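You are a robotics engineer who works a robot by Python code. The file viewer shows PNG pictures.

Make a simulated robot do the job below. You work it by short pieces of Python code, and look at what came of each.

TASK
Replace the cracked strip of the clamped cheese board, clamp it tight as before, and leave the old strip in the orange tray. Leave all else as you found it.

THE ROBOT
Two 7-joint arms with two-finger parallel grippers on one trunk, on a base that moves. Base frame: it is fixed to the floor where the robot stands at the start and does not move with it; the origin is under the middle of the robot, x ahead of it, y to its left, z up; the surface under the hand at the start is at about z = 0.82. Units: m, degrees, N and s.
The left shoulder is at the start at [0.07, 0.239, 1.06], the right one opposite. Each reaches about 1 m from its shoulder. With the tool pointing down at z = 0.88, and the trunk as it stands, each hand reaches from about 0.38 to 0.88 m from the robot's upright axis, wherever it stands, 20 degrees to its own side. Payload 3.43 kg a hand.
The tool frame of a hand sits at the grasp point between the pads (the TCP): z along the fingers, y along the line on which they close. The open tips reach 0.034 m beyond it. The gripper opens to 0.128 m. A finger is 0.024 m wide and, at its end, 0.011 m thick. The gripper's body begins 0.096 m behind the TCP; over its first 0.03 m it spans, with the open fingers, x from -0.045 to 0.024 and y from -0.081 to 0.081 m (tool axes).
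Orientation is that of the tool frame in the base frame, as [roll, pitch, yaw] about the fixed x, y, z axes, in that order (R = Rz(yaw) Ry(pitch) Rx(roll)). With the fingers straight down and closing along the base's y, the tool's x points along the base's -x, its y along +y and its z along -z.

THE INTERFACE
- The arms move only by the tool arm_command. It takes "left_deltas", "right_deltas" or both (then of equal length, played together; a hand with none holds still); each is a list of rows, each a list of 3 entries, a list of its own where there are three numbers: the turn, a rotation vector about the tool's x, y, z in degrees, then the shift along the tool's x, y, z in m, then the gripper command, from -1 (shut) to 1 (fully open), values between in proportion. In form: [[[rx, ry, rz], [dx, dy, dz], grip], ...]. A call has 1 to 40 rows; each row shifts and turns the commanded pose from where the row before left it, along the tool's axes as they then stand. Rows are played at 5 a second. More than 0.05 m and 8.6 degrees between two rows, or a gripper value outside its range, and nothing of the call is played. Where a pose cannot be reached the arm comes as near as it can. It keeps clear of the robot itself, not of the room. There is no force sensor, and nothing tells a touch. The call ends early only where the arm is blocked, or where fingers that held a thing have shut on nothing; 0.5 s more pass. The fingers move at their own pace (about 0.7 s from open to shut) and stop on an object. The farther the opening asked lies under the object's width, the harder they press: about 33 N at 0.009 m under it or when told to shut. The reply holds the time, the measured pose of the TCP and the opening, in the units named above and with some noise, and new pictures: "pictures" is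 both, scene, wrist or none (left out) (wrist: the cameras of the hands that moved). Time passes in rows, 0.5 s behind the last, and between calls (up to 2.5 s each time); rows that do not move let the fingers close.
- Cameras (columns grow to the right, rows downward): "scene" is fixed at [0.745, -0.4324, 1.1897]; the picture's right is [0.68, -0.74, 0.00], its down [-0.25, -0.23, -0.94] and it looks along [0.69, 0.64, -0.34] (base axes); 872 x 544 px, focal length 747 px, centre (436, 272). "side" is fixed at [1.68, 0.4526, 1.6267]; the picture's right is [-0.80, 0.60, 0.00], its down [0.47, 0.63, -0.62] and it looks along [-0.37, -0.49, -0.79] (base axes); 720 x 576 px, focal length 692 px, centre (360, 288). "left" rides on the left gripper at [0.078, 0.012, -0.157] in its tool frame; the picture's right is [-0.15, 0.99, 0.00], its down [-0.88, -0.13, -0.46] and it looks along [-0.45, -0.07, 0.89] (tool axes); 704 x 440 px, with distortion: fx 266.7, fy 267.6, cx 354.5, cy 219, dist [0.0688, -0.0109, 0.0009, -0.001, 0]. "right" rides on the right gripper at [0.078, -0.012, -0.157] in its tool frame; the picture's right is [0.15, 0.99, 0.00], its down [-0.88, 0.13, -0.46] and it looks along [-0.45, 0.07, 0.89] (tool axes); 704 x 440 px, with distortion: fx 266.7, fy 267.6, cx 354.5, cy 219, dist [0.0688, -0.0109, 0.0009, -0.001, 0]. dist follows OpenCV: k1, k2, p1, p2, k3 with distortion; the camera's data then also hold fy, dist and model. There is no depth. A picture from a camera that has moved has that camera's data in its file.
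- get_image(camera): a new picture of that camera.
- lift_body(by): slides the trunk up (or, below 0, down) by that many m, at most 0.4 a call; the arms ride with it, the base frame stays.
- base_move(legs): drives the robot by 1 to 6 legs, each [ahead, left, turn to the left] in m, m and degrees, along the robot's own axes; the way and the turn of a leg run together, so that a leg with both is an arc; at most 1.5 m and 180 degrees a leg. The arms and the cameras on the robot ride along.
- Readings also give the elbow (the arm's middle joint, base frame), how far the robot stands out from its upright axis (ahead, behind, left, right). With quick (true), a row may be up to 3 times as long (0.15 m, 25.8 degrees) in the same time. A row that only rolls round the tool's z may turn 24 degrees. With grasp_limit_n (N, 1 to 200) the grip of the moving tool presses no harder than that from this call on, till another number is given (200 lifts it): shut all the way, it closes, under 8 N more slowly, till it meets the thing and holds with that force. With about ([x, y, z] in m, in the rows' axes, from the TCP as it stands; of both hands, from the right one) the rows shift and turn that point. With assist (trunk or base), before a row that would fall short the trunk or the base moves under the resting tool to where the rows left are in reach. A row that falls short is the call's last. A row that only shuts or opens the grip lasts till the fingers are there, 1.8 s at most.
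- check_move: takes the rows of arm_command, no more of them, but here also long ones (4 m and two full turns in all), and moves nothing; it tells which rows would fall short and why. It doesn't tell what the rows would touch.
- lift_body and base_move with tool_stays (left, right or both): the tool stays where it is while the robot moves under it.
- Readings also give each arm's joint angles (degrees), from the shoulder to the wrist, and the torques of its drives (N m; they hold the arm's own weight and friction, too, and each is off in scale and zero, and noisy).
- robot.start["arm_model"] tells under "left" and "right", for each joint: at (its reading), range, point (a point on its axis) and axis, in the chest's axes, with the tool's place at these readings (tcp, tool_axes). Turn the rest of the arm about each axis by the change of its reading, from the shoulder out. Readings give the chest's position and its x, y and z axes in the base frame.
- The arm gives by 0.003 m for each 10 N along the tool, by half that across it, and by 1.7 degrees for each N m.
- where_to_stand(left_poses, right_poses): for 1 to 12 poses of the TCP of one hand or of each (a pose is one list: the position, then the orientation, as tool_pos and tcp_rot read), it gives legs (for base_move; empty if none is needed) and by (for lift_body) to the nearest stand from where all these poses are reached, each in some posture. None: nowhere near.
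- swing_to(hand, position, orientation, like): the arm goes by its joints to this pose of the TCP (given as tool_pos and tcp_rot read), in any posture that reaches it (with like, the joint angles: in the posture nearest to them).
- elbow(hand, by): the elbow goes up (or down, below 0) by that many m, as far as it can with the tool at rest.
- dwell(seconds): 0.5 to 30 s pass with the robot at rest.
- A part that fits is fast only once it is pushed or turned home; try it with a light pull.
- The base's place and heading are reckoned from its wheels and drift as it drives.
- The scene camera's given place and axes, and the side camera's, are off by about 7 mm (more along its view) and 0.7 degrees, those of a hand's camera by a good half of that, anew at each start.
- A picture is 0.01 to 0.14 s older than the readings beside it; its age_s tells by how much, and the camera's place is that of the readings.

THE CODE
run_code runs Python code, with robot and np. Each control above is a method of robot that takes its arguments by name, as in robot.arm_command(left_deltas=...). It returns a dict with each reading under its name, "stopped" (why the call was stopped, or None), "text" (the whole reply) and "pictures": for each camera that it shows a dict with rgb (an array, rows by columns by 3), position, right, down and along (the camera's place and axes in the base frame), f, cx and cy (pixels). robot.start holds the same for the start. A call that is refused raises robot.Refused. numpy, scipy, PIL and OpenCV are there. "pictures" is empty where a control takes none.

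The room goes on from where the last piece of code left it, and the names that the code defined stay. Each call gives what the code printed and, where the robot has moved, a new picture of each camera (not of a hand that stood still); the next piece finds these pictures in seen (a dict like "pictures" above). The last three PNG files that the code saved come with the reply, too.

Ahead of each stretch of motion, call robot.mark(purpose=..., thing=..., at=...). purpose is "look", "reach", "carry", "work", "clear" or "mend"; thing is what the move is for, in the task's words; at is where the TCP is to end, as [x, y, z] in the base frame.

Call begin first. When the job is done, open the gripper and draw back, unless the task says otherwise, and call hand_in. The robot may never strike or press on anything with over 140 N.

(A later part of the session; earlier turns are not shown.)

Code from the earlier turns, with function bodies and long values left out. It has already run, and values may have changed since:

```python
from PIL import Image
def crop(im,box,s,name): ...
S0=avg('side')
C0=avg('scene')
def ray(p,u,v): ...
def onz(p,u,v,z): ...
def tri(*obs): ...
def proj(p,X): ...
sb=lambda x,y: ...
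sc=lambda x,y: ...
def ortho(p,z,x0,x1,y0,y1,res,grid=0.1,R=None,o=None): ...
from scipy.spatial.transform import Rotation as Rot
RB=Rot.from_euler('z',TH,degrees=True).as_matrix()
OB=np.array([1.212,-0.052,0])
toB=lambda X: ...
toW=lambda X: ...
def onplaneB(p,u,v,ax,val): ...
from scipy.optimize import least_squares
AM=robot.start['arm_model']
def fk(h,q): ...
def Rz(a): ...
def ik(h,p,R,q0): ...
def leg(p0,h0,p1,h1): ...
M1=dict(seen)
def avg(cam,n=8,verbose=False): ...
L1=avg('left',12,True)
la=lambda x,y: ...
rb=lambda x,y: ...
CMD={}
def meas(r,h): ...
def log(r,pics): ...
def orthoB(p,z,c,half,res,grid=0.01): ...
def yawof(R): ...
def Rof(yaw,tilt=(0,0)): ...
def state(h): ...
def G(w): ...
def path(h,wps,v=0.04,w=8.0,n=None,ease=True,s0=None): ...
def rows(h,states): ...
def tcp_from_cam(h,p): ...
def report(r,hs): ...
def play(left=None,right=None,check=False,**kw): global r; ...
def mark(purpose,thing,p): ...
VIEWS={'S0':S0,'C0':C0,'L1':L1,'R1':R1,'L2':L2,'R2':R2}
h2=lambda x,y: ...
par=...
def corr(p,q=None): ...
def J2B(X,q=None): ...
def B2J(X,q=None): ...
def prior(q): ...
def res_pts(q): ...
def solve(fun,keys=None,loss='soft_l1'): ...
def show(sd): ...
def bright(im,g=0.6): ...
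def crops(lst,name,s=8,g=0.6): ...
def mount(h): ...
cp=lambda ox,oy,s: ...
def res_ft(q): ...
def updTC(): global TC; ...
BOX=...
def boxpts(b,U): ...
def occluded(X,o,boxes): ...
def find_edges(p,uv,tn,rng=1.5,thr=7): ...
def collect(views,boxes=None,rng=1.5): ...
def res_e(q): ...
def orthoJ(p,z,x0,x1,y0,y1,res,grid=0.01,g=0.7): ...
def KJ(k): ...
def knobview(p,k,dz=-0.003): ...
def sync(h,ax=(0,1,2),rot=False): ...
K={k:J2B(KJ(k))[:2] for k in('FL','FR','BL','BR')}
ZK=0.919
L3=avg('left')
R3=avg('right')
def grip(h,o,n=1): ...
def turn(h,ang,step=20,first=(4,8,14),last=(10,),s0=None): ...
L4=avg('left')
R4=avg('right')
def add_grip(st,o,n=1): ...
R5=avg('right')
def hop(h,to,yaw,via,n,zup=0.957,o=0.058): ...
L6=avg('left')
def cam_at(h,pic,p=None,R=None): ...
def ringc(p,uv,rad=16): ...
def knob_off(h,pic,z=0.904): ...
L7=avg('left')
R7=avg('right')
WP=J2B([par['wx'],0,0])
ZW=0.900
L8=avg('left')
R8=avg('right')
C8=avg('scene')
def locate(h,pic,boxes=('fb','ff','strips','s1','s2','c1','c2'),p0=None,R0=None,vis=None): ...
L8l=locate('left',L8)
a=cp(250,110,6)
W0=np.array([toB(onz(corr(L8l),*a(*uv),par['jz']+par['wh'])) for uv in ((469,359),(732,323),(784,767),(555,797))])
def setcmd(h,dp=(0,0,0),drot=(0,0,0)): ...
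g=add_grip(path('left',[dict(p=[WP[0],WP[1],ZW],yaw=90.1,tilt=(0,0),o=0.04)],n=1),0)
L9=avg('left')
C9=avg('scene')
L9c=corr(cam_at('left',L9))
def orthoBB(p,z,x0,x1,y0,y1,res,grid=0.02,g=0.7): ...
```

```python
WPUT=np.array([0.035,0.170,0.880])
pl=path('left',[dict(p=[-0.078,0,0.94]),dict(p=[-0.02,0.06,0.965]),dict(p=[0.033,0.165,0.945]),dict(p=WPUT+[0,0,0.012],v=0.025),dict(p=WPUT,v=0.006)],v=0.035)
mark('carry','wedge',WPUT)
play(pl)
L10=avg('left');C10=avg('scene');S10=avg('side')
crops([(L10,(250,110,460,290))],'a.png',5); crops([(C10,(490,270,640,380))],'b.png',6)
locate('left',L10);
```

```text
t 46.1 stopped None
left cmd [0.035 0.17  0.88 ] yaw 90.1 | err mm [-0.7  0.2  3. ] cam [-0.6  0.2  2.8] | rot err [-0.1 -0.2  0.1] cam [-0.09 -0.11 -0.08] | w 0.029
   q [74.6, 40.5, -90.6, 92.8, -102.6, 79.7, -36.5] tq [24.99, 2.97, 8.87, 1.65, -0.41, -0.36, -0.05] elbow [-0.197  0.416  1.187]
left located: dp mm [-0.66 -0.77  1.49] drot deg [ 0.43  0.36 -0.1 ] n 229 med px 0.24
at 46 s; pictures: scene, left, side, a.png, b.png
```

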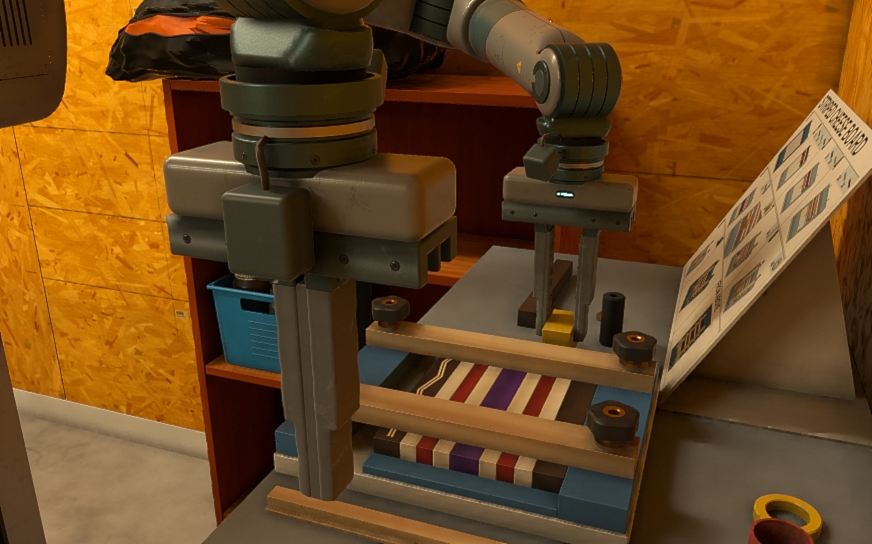

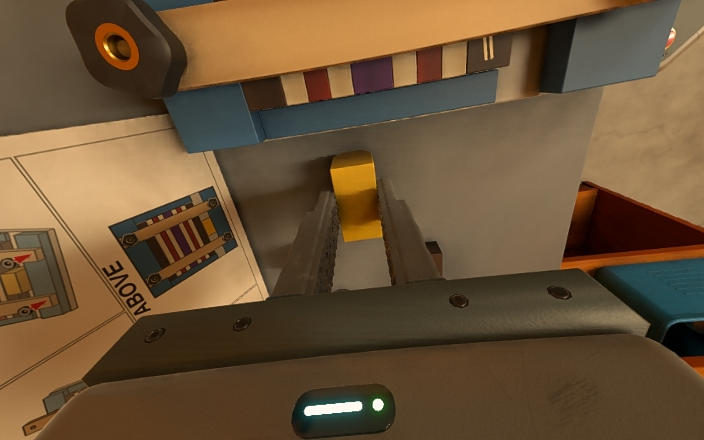

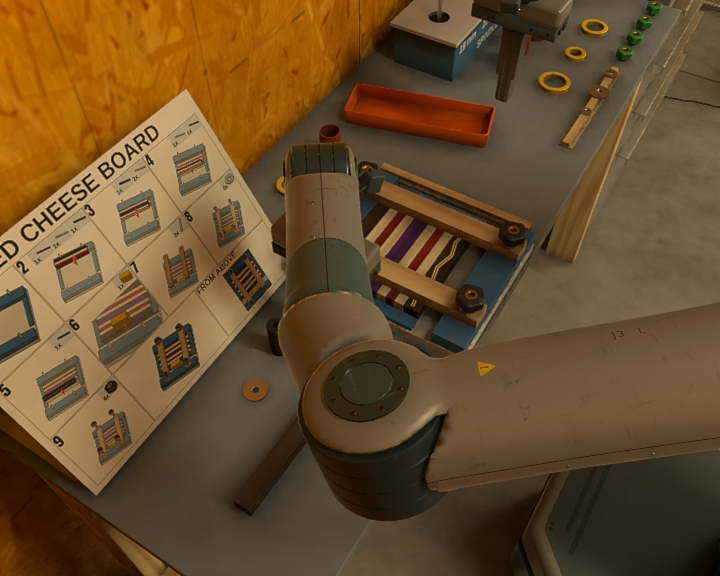

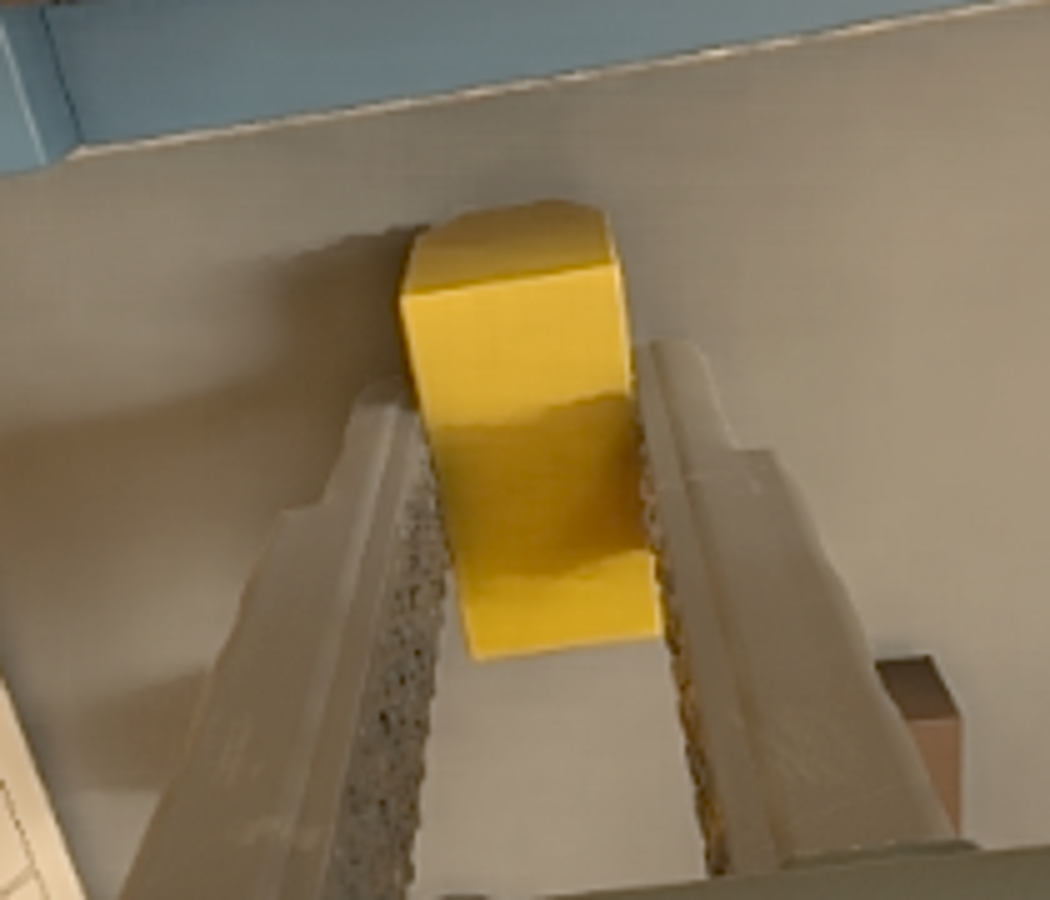

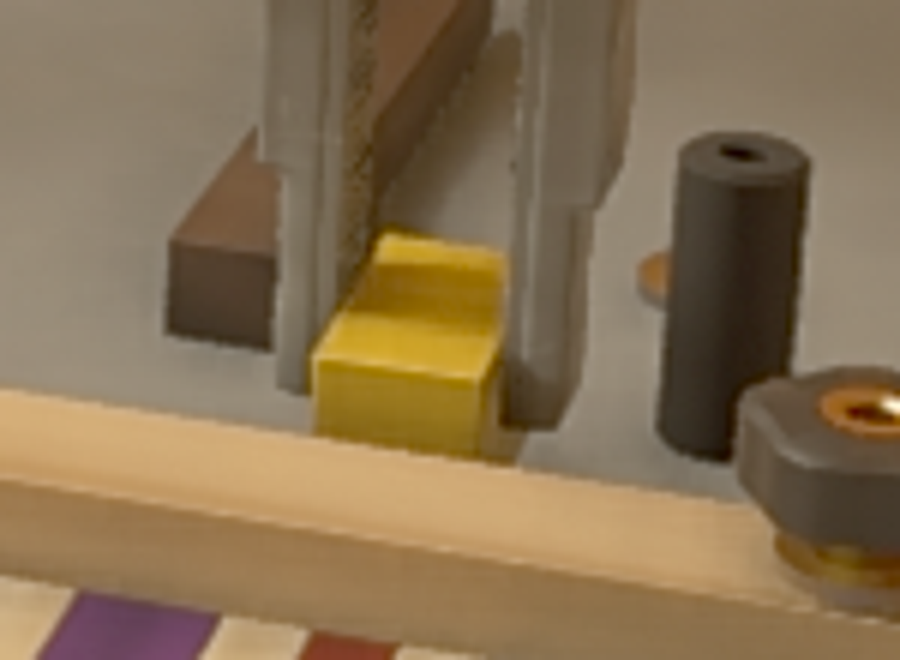

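```python
print('shelf foot',toB(onz(corr(L8),541,222,0)),toB(onz(corr(R5),579,171,0)), 'shelf edge',toB(onz(corr(L7),184,42,0)),toB(onz(corr(L7),131,133,0)))
mark('clear','wedge',WPUT+[0,0,0.002])
s=state('left'); s[2]+=0.0018; s2=s.copy(); s2[6]=G(0.048)
play([s,s2])
r=robot.elbow(hand='left',by=-0.15); print(r['text'][:200]); report(r,['left'])
L11=avg('left'); crops([(L11,(250,110,460,290))],'a.png',5)
```

```text
shelf foot [-0.8093  0.5805  0.    ] [-0.816   0.5708  0.    ] shelf edge [-0.4041  0.5885  0.    ] [-0.8071  0.5787  0.    ]
t 47.0 stopped None
left cmd [0.035  0.17   0.8818] yaw 90.1 | err mm [-1.  -0.2 -1.5] cam [ 0.7 -0.2  0.7] | rot err [-0.1 -0.2  0.1] cam [-0.15 -0.3  -0.02] | w 0.0477
   q [74.5, 40.4, -90.6, 92.7, -102.7, 79.7, -36.6] tq [27.61, 4.06, 9.81, 2.08, -0.07, -0.06, -0.11] elbow [-0.191  0.416  1.188]
time: 48.8
left_tool_pos: [1.3827, -0.0215, 0.8805]
left_tcp_rot: [-179.8, -0.2, -158.4]
left_gripper_width: 0.0477
left_joint angles: [47.8, 31.7, -45.9, 92.8, -125.8, 106.3, -48.4]
left_joint torque
t 48.8 stopped None
left cmd [0.035  0.17   0.8818] yaw 90.1 | err mm [-1.1  0.1 -1.3] cam [0.4 0.2 0.8] | rot err [-0.2 -0.2  0.1] cam [-0.24 -0.28  0.01] | w 0.0477
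   q [47.8, 31.7, -45.9, 92.8, -125.8, 106.3, -48.4] tq [25.61, 5.61, 7.58, 5.42, -0.05, 0.07, -0.09] elbow [-0.236  0.367  1.045]
at 49 s; pictures: scene, left, side, a.png
```

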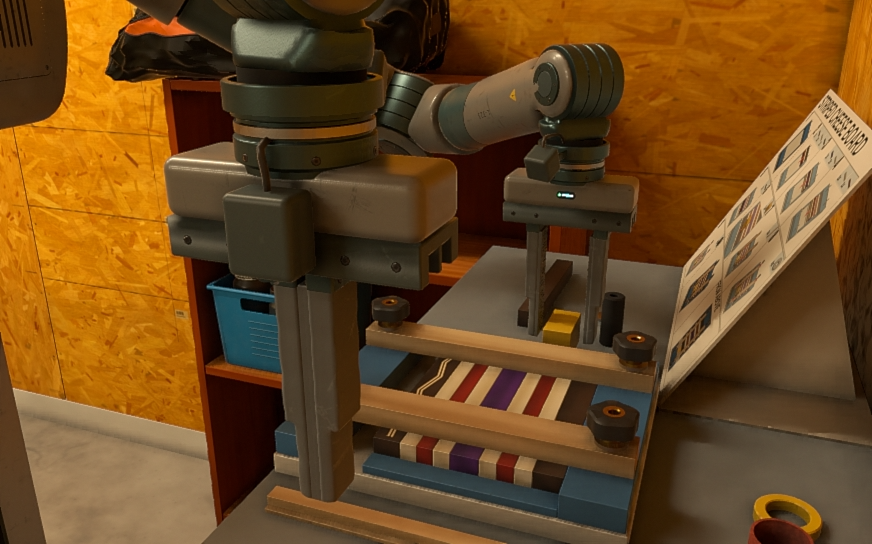

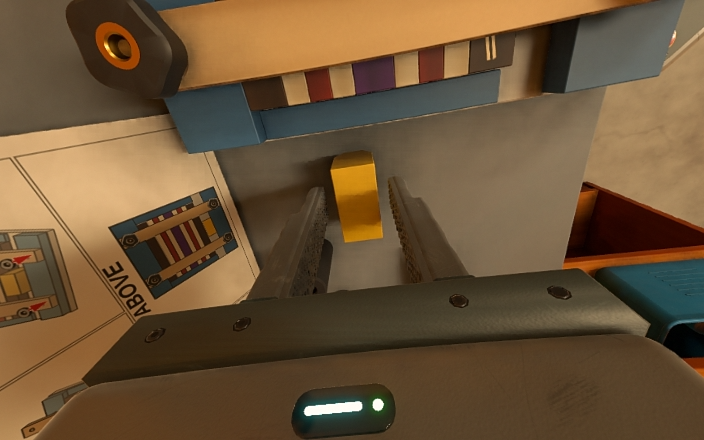

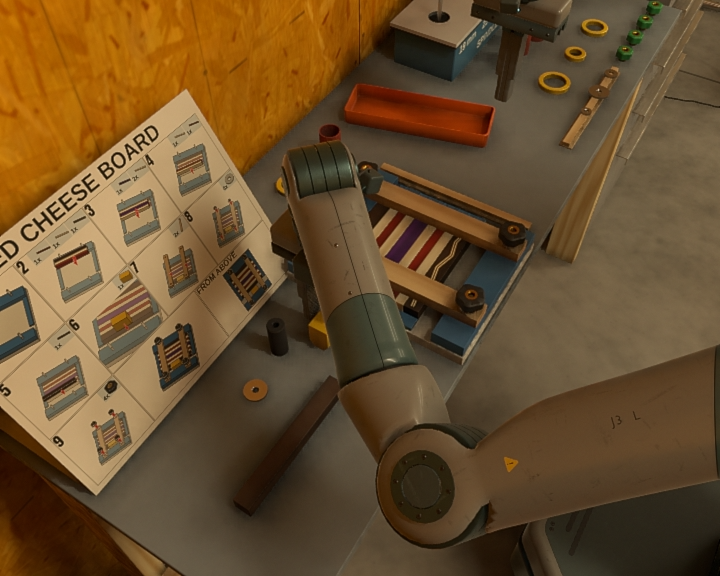

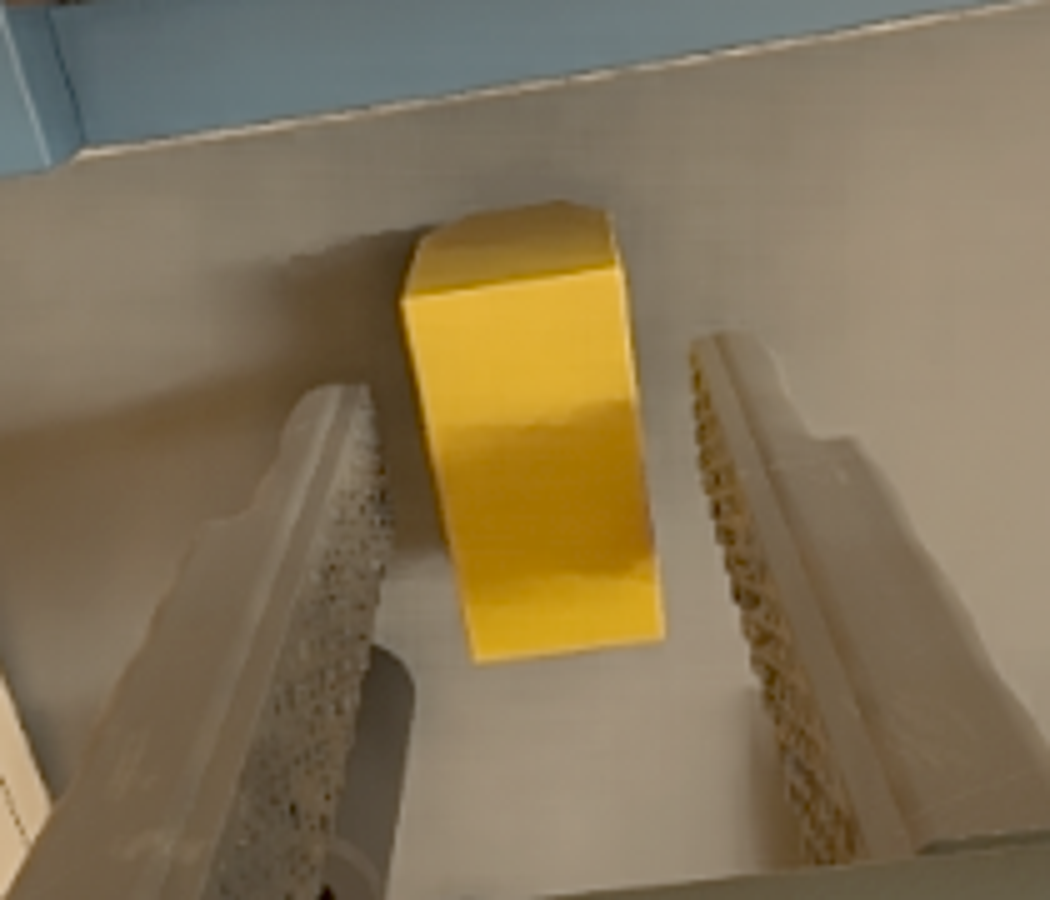

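```python
p=dict(M1['left']);p['cam']='left';p=corr(p)
print(toB(p['position']))
for z in (1.05,1.1,1.15): print(toB(onz(p,684,302,z)))
crops([(p,(560,180,704,360))],'a.png',6)
def elbow_circle(h,p,R):
    m=AM[h]; ch=toB(r['chest position']); S=ch+np.array(m['point'][1]); W=p-R[:,2]*0.236
    a=np.linalg.norm(np.array(m['point'][3])-m['point'][1]); b=np.linalg.norm(np.array(m['point'][5])-m['point'][3])
    d=np.linalg.norm(W-S); u=(W-S)/d; x=(d*d+a*a-b*b)/2/d; rad=np.sqrt(a*a-x*x); l=np.cross([0,0,1],u); l/=np.linalg.norm(l); up=np.cross(u,l)
    return [(f,(S+u*x+rad*(l*np.cos(np.radians(f))+up*np.sin(np.radians(f)))).round(3)) for f in (0,-20,-40)]
print(r['chest position'])
for y in (0.17,0.30,0.34,0.37,0.40): print(y,elbow_circle('left',np.array([-0.017 if y>.2 else .035,y,0.87]),Rof(90)))
print(elbow_circle('left',np.array([-0.017,.39,0.87]),Rof(90,(15,0))))
```

```text
[-0.329  -0.0086  1.4278]
[-0.3305  0.6441  1.05  ]
[-0.3303  0.5577  1.1   ]
[-0.3301  0.4713  1.15  ]
[0.9249, 0.4703, 1.2773]
0.17 [(0, array([-0.191,  0.412,  1.174])), (-20, array([-0.216,  0.397,  1.094])), (-40, array([-0.237,  0.354,  1.024]))]
0.3 [(0, array([-0.281,  0.5  ,  1.172])), (-20, array([-0.304,  0.478,  1.087])), (-40, array([-0.316,  0.427,  1.012]))]
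0.34 [(0, array([-0.3  ,  0.513,  1.173])), (-20, array([-0.32 ,  0.489,  1.09 ])), (-40, array([-0.327,  0.44 ,  1.016]))]
0.37 [(0, array([-0.312,  0.521,  1.174])), (-20, array([-0.33 ,  0.497,  1.092])), (-40, array([-0.335,  0.448,  1.02 ]))]
0.4 [(0, array([-0.323,  0.527,  1.174])), (-20, array([-0.339,  0.503,  1.095])), (-40, array([-0.34 ,  0.456,  1.024]))]
[(0, array([-0.295,  0.508,  1.168])), (-20, array([-0.317,  0.485,  1.085])), (-40, array([-0.326,  0.435,  1.012]))]
at 49 s; pictures: a.png
```

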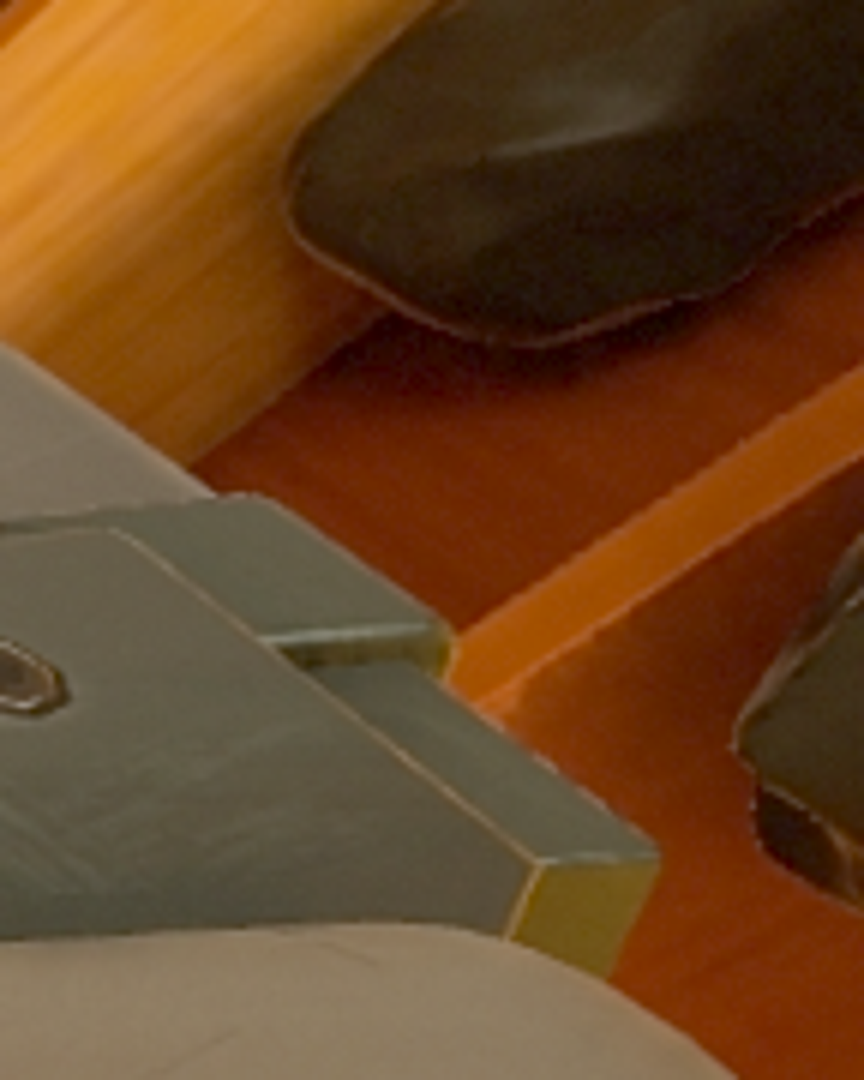

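```python
setcmd('right',(0,-0.8,-1.2),(-0.1,-0.2,-0.15))
ZS=par['jz']+0.0207; XS=par['jx']+par['xs0']+par['sw']/2; print(ZS,XS)
pl=path('left',[dict(dp=[0,0,0.035]),dict(p=[0.005,0.22,0.935]),dict(p=[-0.017,0.325,0.91],yaw=88.9)],v=0.022)
pr=path('right',[dict(p=[-0.04,-0.07,0.972]),dict(p=[XS-0.003,0.018,0.945]),dict(p=[XS-0.003,0.022,ZS+0.034+0.005],v=0.012,yaw=-89.9,tilt=(0,0))],v=0.028)
print([round(np.linalg.norm(a[:2]-pl[min(i,len(pl)-1)][:2]),2).item() for i,a in enumerate(pr)])
play(pl,pr,check=True)
mark('reach','cracked strip',pr[-1][:3])
play(pl,pr)
L12=avg('left');R12=avg('right');C12=avg('scene')
R12l=locate('right',R12)
crops([(R12,(250,110,460,290))],'a.png',5); crops([(C12,(350,330,530,470))],'b.png',7)
```

```text
0.8596235569754483 -0.05156945650354904
[0.44, 0.42, 0.4, 0.39, 0.38, 0.37, 0.36, 0.35, 0.35, 0.34, 0.33, 0.31, 0.31, 0.31, 0.31, 0.31, 0.31]
17 every row is in reach
t 53.4 stopped None
left cmd [-0.017  0.325  0.91 ] yaw 88.9 | err mm [-1.8 -1.1 -1.2] cam [ 0.3  0.  -1. ] | rot err [-0.31 -0.29  0.2 ] cam [-0.42 -0.23  0.25] | w 0.0477
   q [51.7, 55.7, -55.1, 100.2, -110.0, 94.6, -53.9] tq [21.78, 9.92, 9.23, 3.2, 0.0, -0.01, -0.15] elbow [-0.308  0.503  1.129]
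right cmd [-0.0546  0.022   0.8986] yaw -89.9 | err mm [-1.6  1.4  1.4] cam [-0.5  0.6  2.5] | rot err [-0.   0.2  0.2] cam [-0.02  0.24  0.2 ] | w 0.0
   q [93.0, -0.9, -116.3, 89.3, -86.5, 63.7, -1.5] tq [26.23, 0.71, 9.0, -0.64, 0.34, 0.12, 0.09] elbow [-0.099 -0.282  1.286]
right located: dp mm [-1.02  2.88  0.81] drot deg [-0.14  0.25  0.03] n 498 med px 0.18
at 53 s; pictures: scene, right, left, side, a.png, b.png
```

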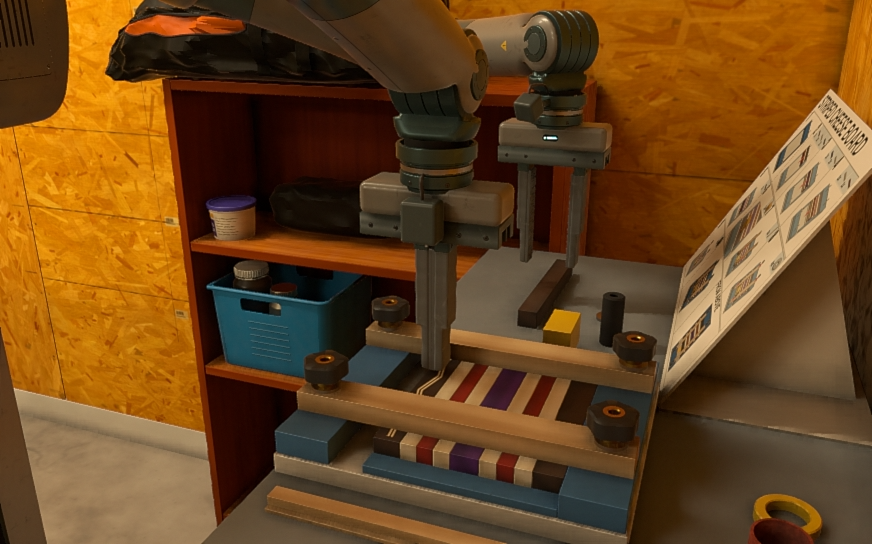

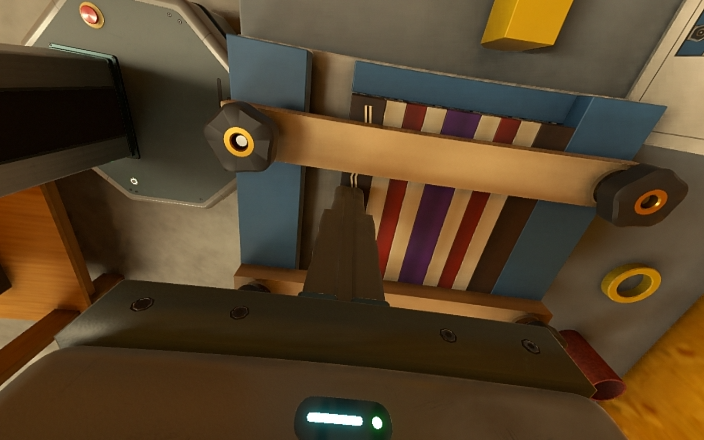

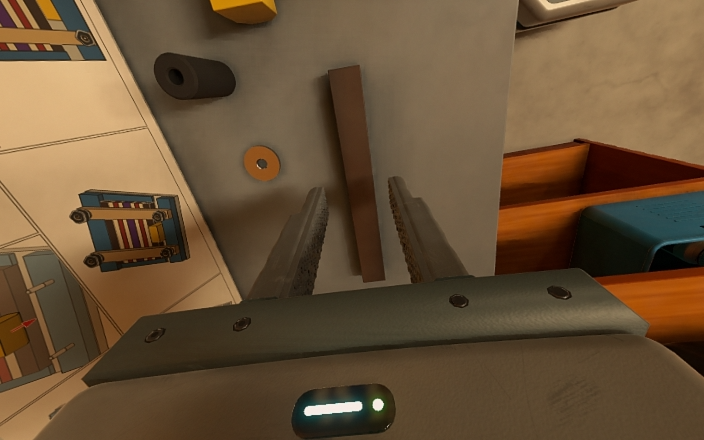

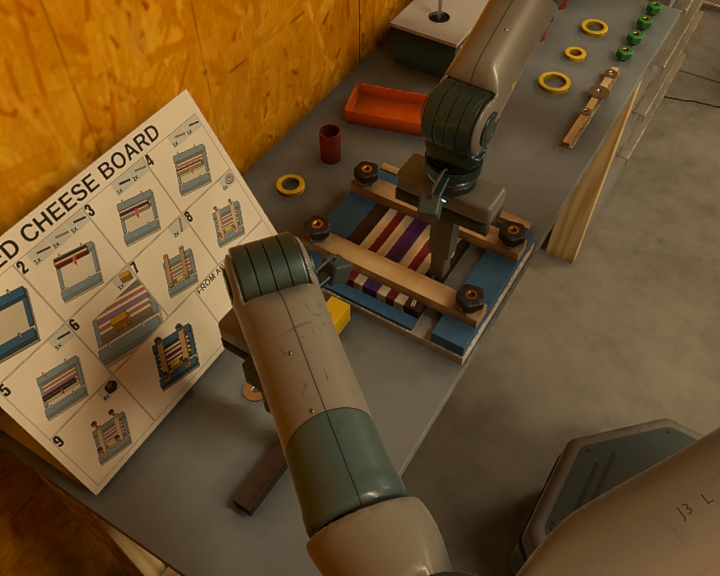

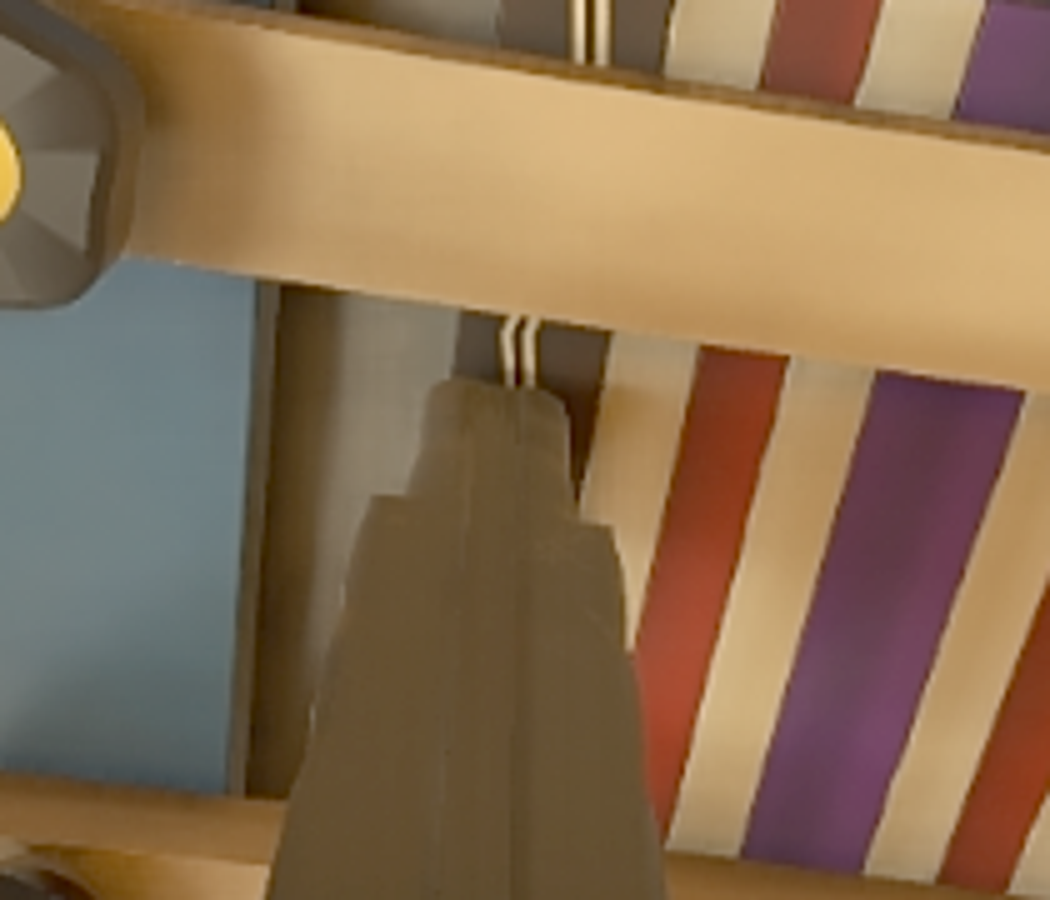

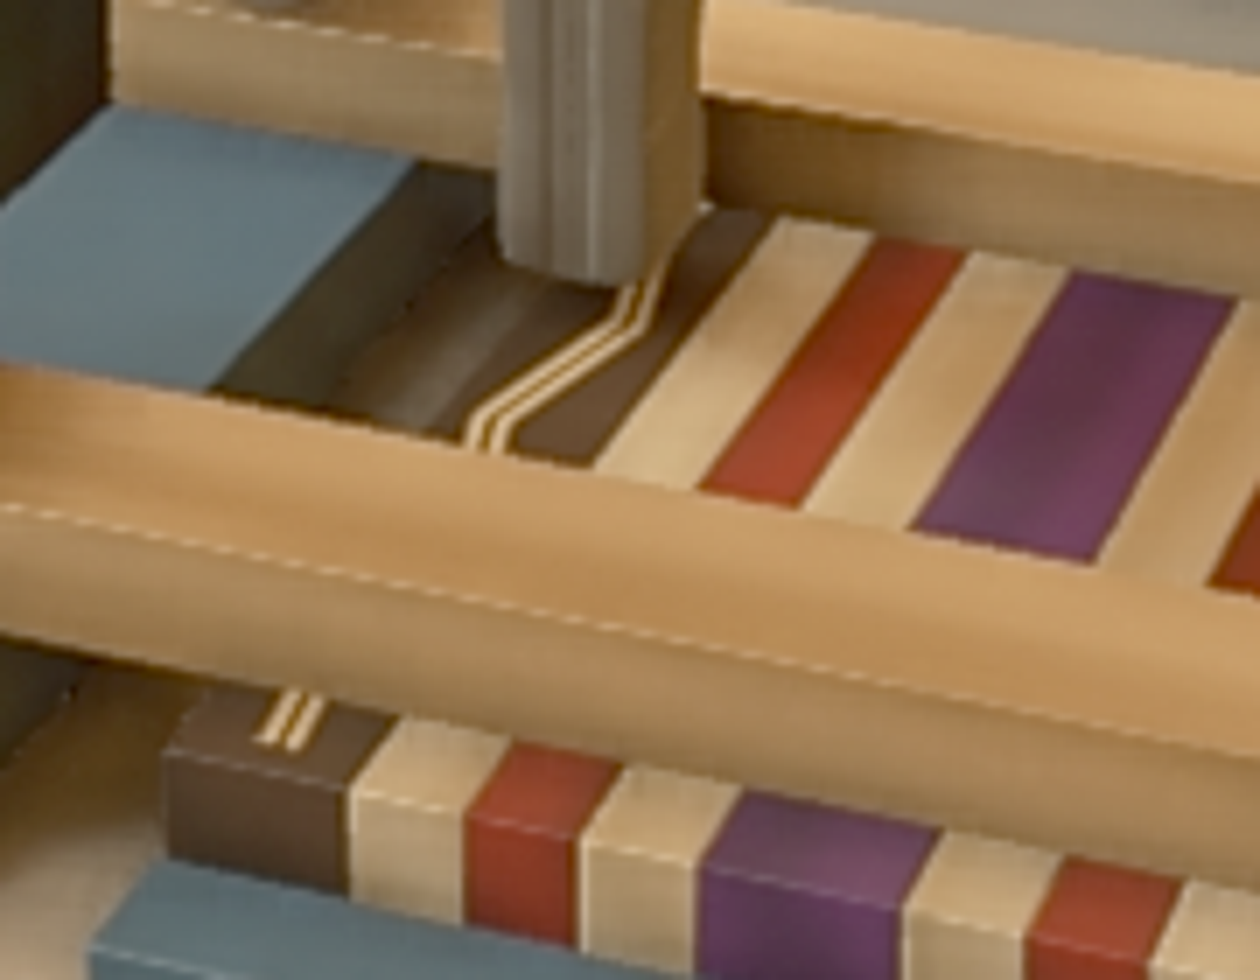

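```python
setcmd('right',(-1.0,2.0,1.3),(-0.05,0.23,0.1))
ZD=ZS+0.034-0.002
d1=path('right',[dict(p=[XS-0.002,0.024,ZD],yaw=-89.9,tilt=(0,0))],v=0.004)
d2=path('right',[dict(dp=[-0.011,0,0])],v=0.004,s0=d1[-1])
mark('work','cracked strip',[XS-0.030,0.024,ZD])
play(right=d1+d2)
R13=avg('right');C13=avg('scene');S13=avg('side')
R13l=locate('right',R13)
crops([(R13,(250,50,460,230))],'a.png',5); crops([(C13,(350,330,530,470))],'b.png',7)
```

```text
t 55.5 stopped None
right cmd [-0.0646  0.024   0.8916] yaw -89.9 | err mm [2.  0.5 2.1] cam [ 2.5 -1.2  3. ] | rot err [ 0.  -0.2  0.1] cam [ 0.06 -0.06  0.21] | w 0.0
   q [92.6, -0.9, -116.8, 90.5, -87.7, 63.1, 0.1] tq [23.23, -0.55, 7.26, 1.74, 0.78, 0.03, 0.21] elbow [-0.098 -0.279  1.283]
right located: dp mm [1.92 0.6  1.54] drot deg [-0.13 -0.02  0.01] n 498 med px 0.18
at 55 s; pictures: scene, right, side, a.png, b.png
```

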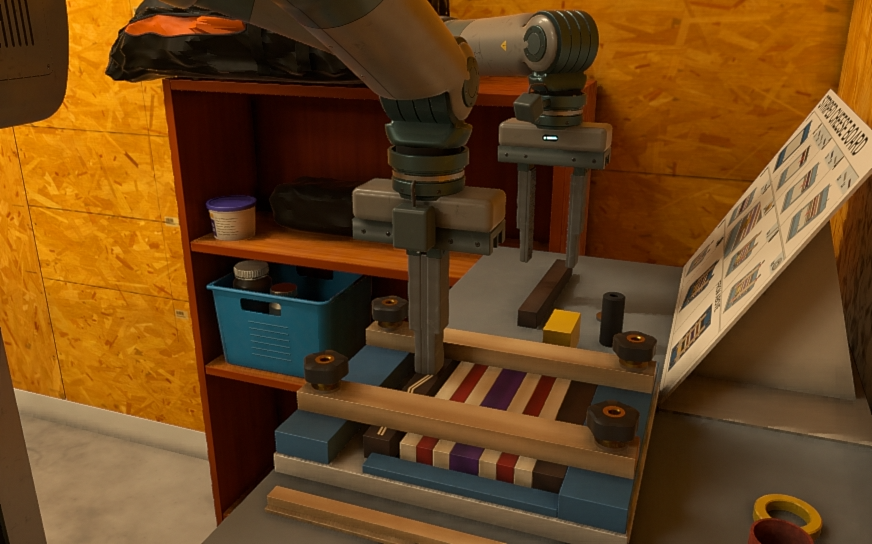

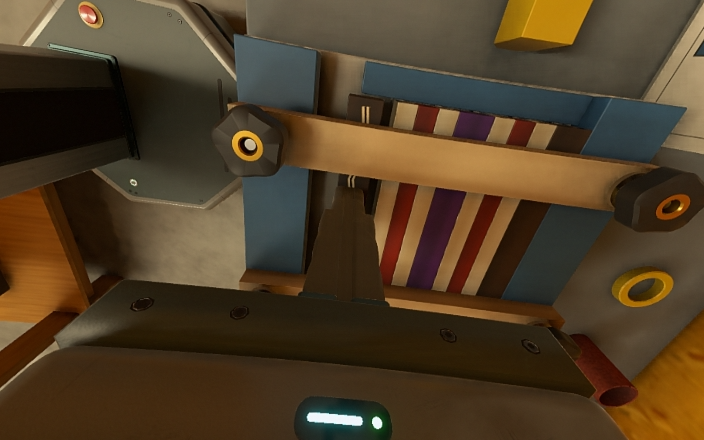

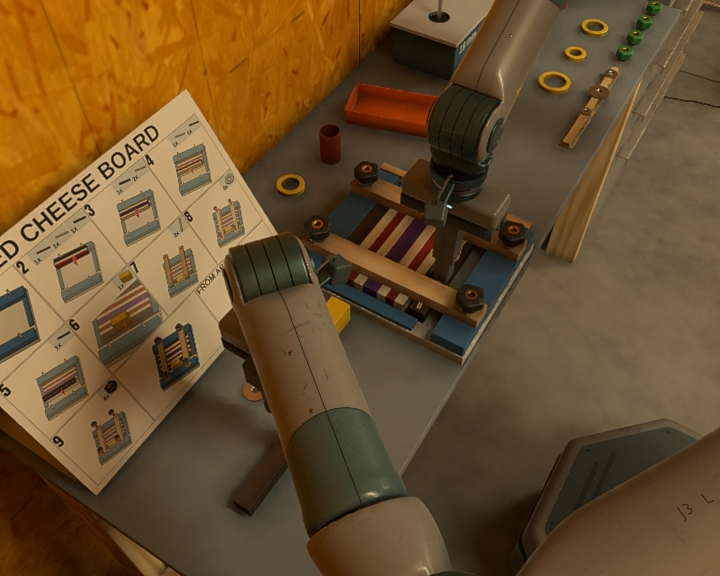

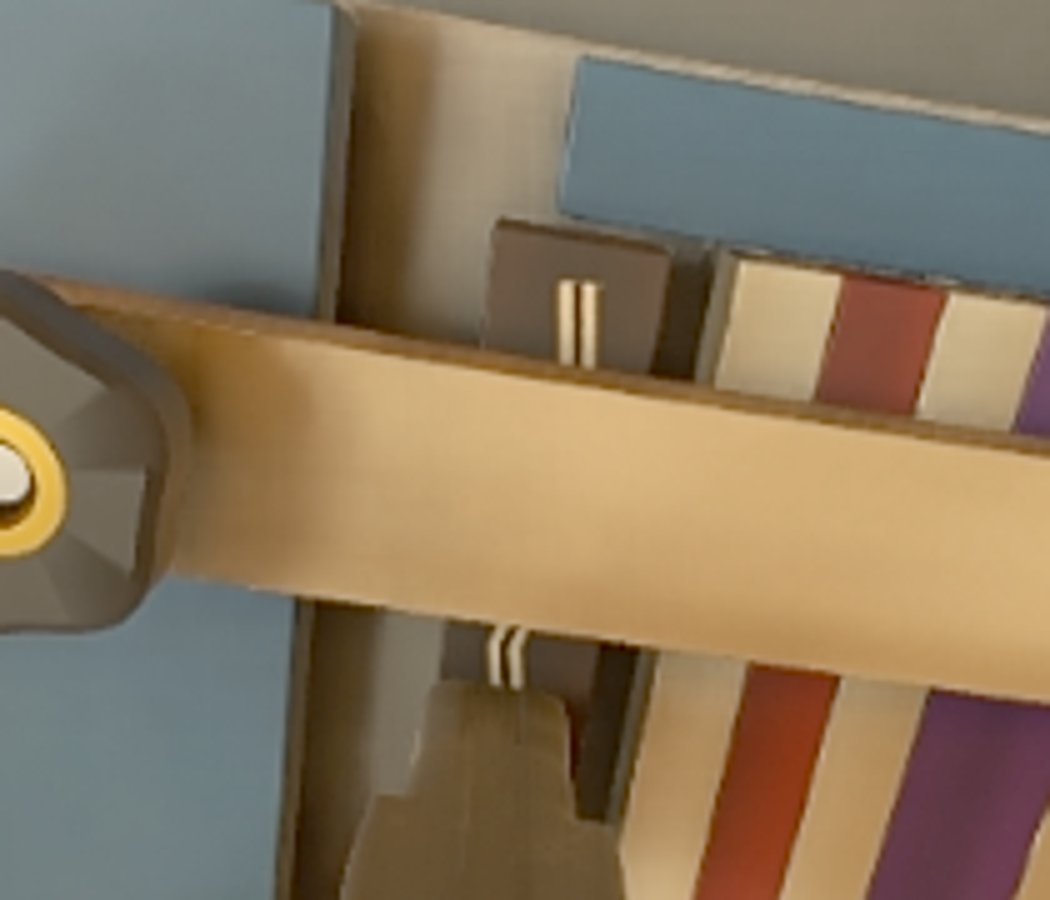

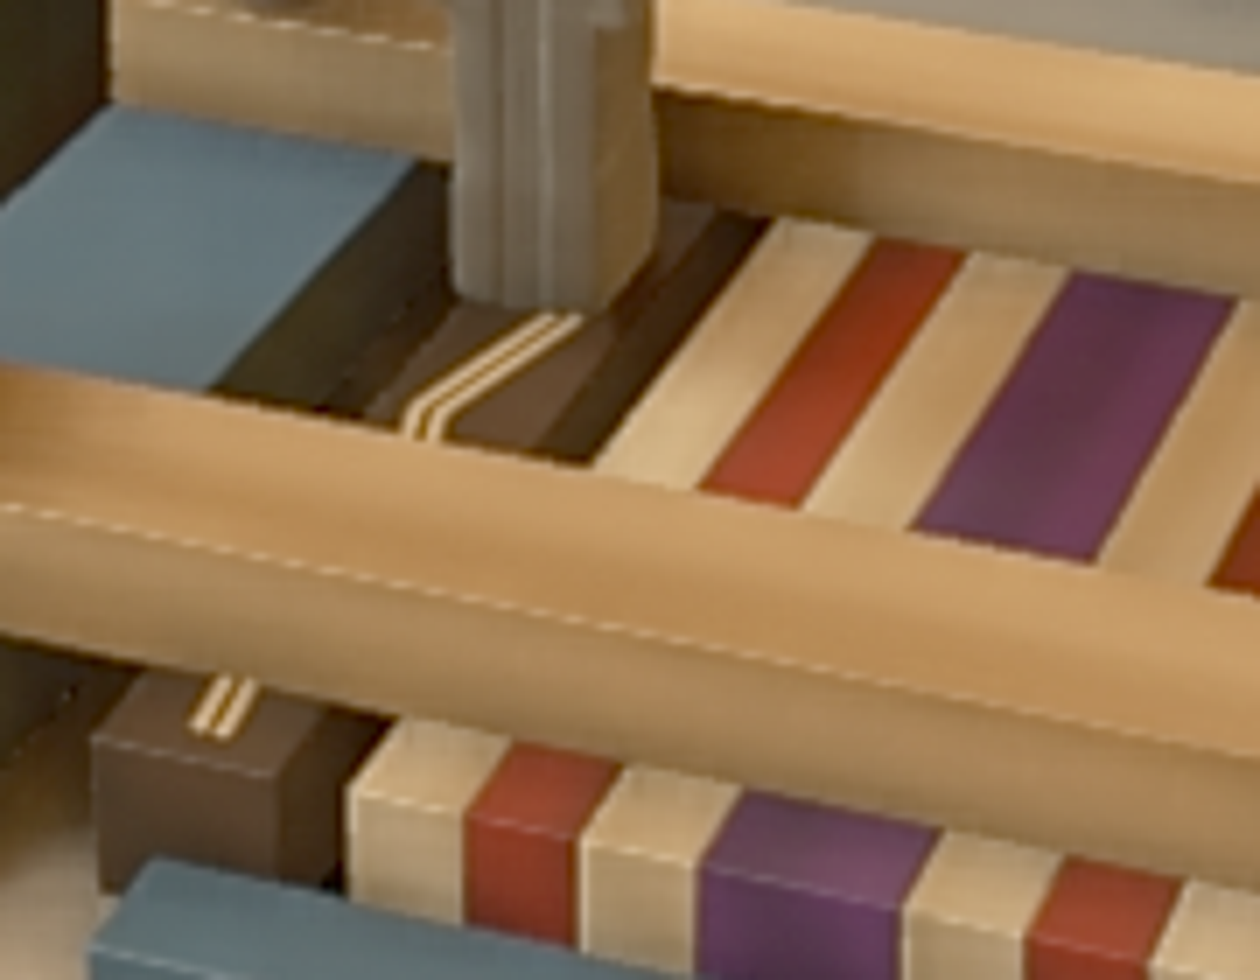

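```python
d1=path('right',[dict(dp=[-0.0175,0,0])],v=0.006)
d2=path('right',[dict(dp=[0.0005,-0.058,0])],v=0.008,s0=d1[-1])
mark('work','cracked strip',d2[-1][:3])
play(right=d1+[d1[-1]]+d2)
R14=avg('right');C14=avg('scene');S14=avg('side')
R14l=locate('right',R14)
crops([(C14,(280,350,460,500))],'b.png',7)
Image.fromarray(np.hstack([orthoBB(p,ZS,-0.15,0.0,-0.2,0.13,0.0004) for p in (C14,R14l,S14)])).save('a.png')
```

```text
t 58.7 stopped None
right cmd [-0.0816 -0.034   0.8916] yaw -89.9 | err mm [-0.9  3.6  1.9] cam [-0.5  3.4  2.2] | rot err [0.4 0.1 0.2] cam [0.32 0.06 0.28] | w 0.0
   q [94.6, 5.9, -119.0, 100.7, -90.8, 60.6, 3.6] tq [22.39, 3.63, 4.07, -0.44, 0.17, 1.59, 0.2] elbow [-0.099 -0.329  1.293]
right located: dp mm [-1.18  4.77  1.02] drot deg [ 0.11 -0.09  0.02] n 426 med px 0.18
at 59 s; pictures: scene, right, side, b.png, a.png
```

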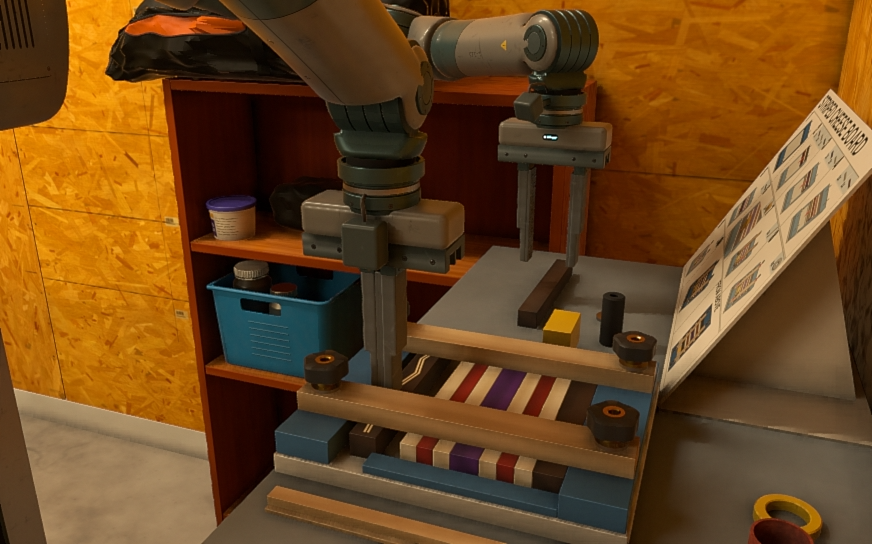

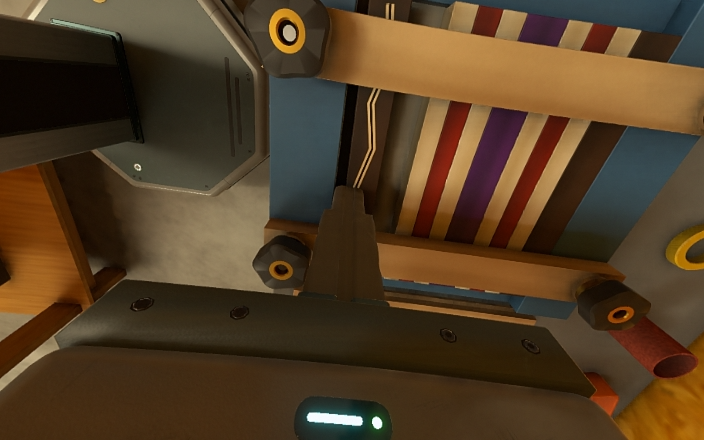

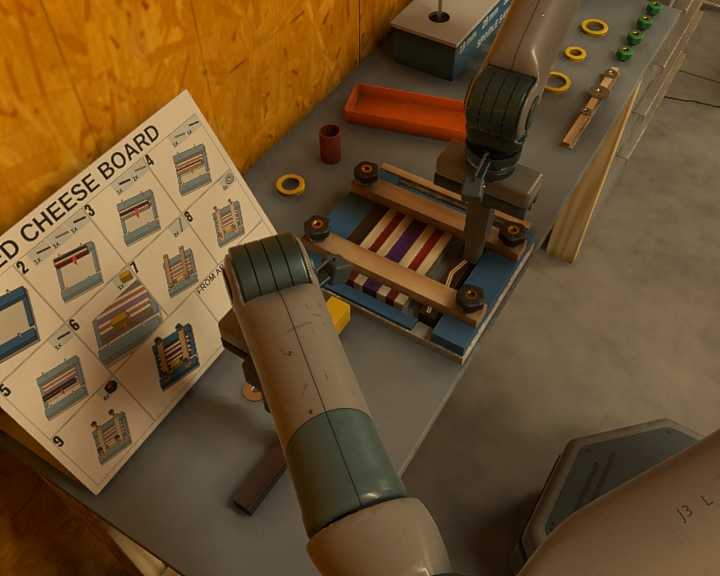

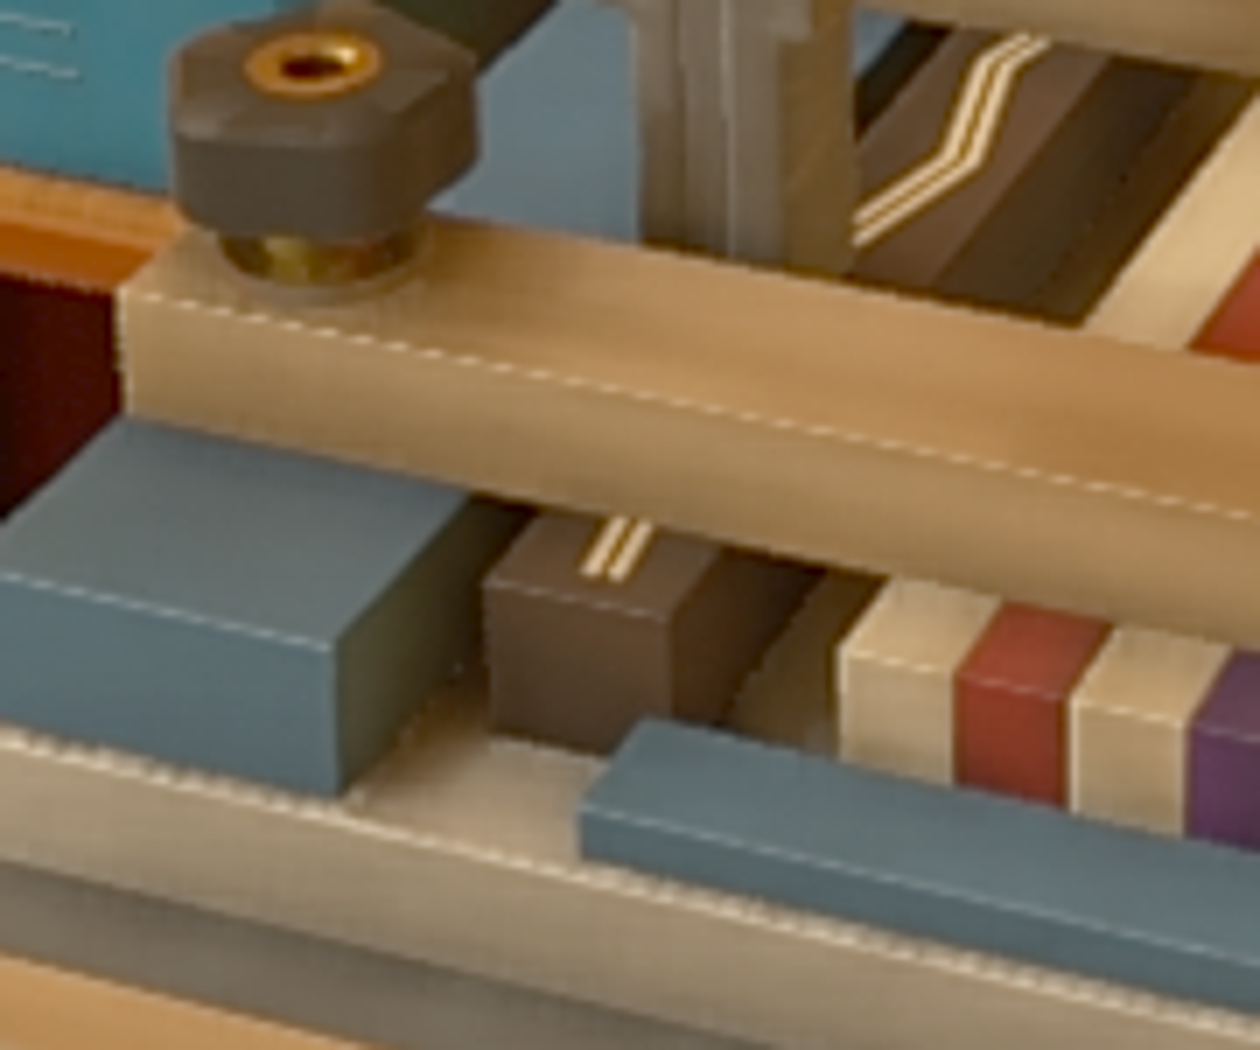

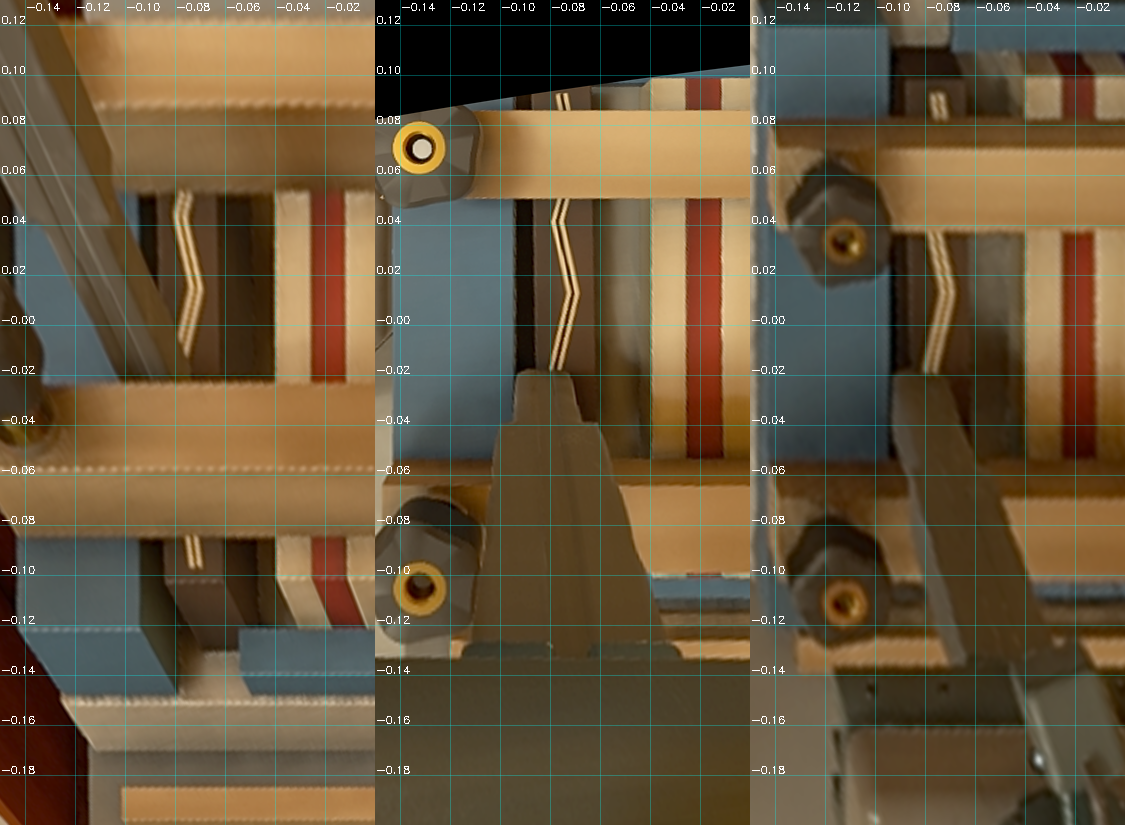

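```python
ZD=ZS+0.034-0.003
d0=path('right',[dict(dp=[0,0.003,0.008],v=0.006),dict(p=[-0.072,0.028,ZD+0.009],v=0.02),dict(p=[-0.0705,0.031,ZD],v=0.004)])
d1=path('right',[dict(dp=[-0.010,0,0])],v=0.003,s0=d0[-1])
mark('mend','cracked strip',d1[-1][:3])
play(right=d0+[d0[-1]]+d1)
R15=avg('right');C15=avg('scene');S15=avg('side')
R15l=locate('right',R15)
crops([(C15,(280,350,460,500))],'b.png',7)
Image.fromarray(np.hstack([orthoBB(p,ZS,-0.15,0.0,-0.2,0.13,0.0004) for p in (C15,R15l,S15)])).save('a.png')
```

```text
t 61.9 stopped None
right cmd [-0.0805  0.031   0.8906] yaw -89.9 | err mm [2.6 1.5 3.2] cam [ 2.6 -0.1  3.8] | rot err [ 0.  -0.2  0.2] cam [ 0.06 -0.13  0.14] | w 0.0
   q [93.2, -2.1, -117.3, 92.2, -88.0, 62.4, 2.9] tq [21.46, -1.22, 6.51, 2.23, 1.05, 0.03, 0.29] elbow [-0.098 -0.271  1.285]
right located: dp mm [3.27 2.   2.38] drot deg [-0.1  -0.14 -0.  ] n 497 med px 0.21
at 62 s; pictures: scene, right, side, b.png, a.png
```

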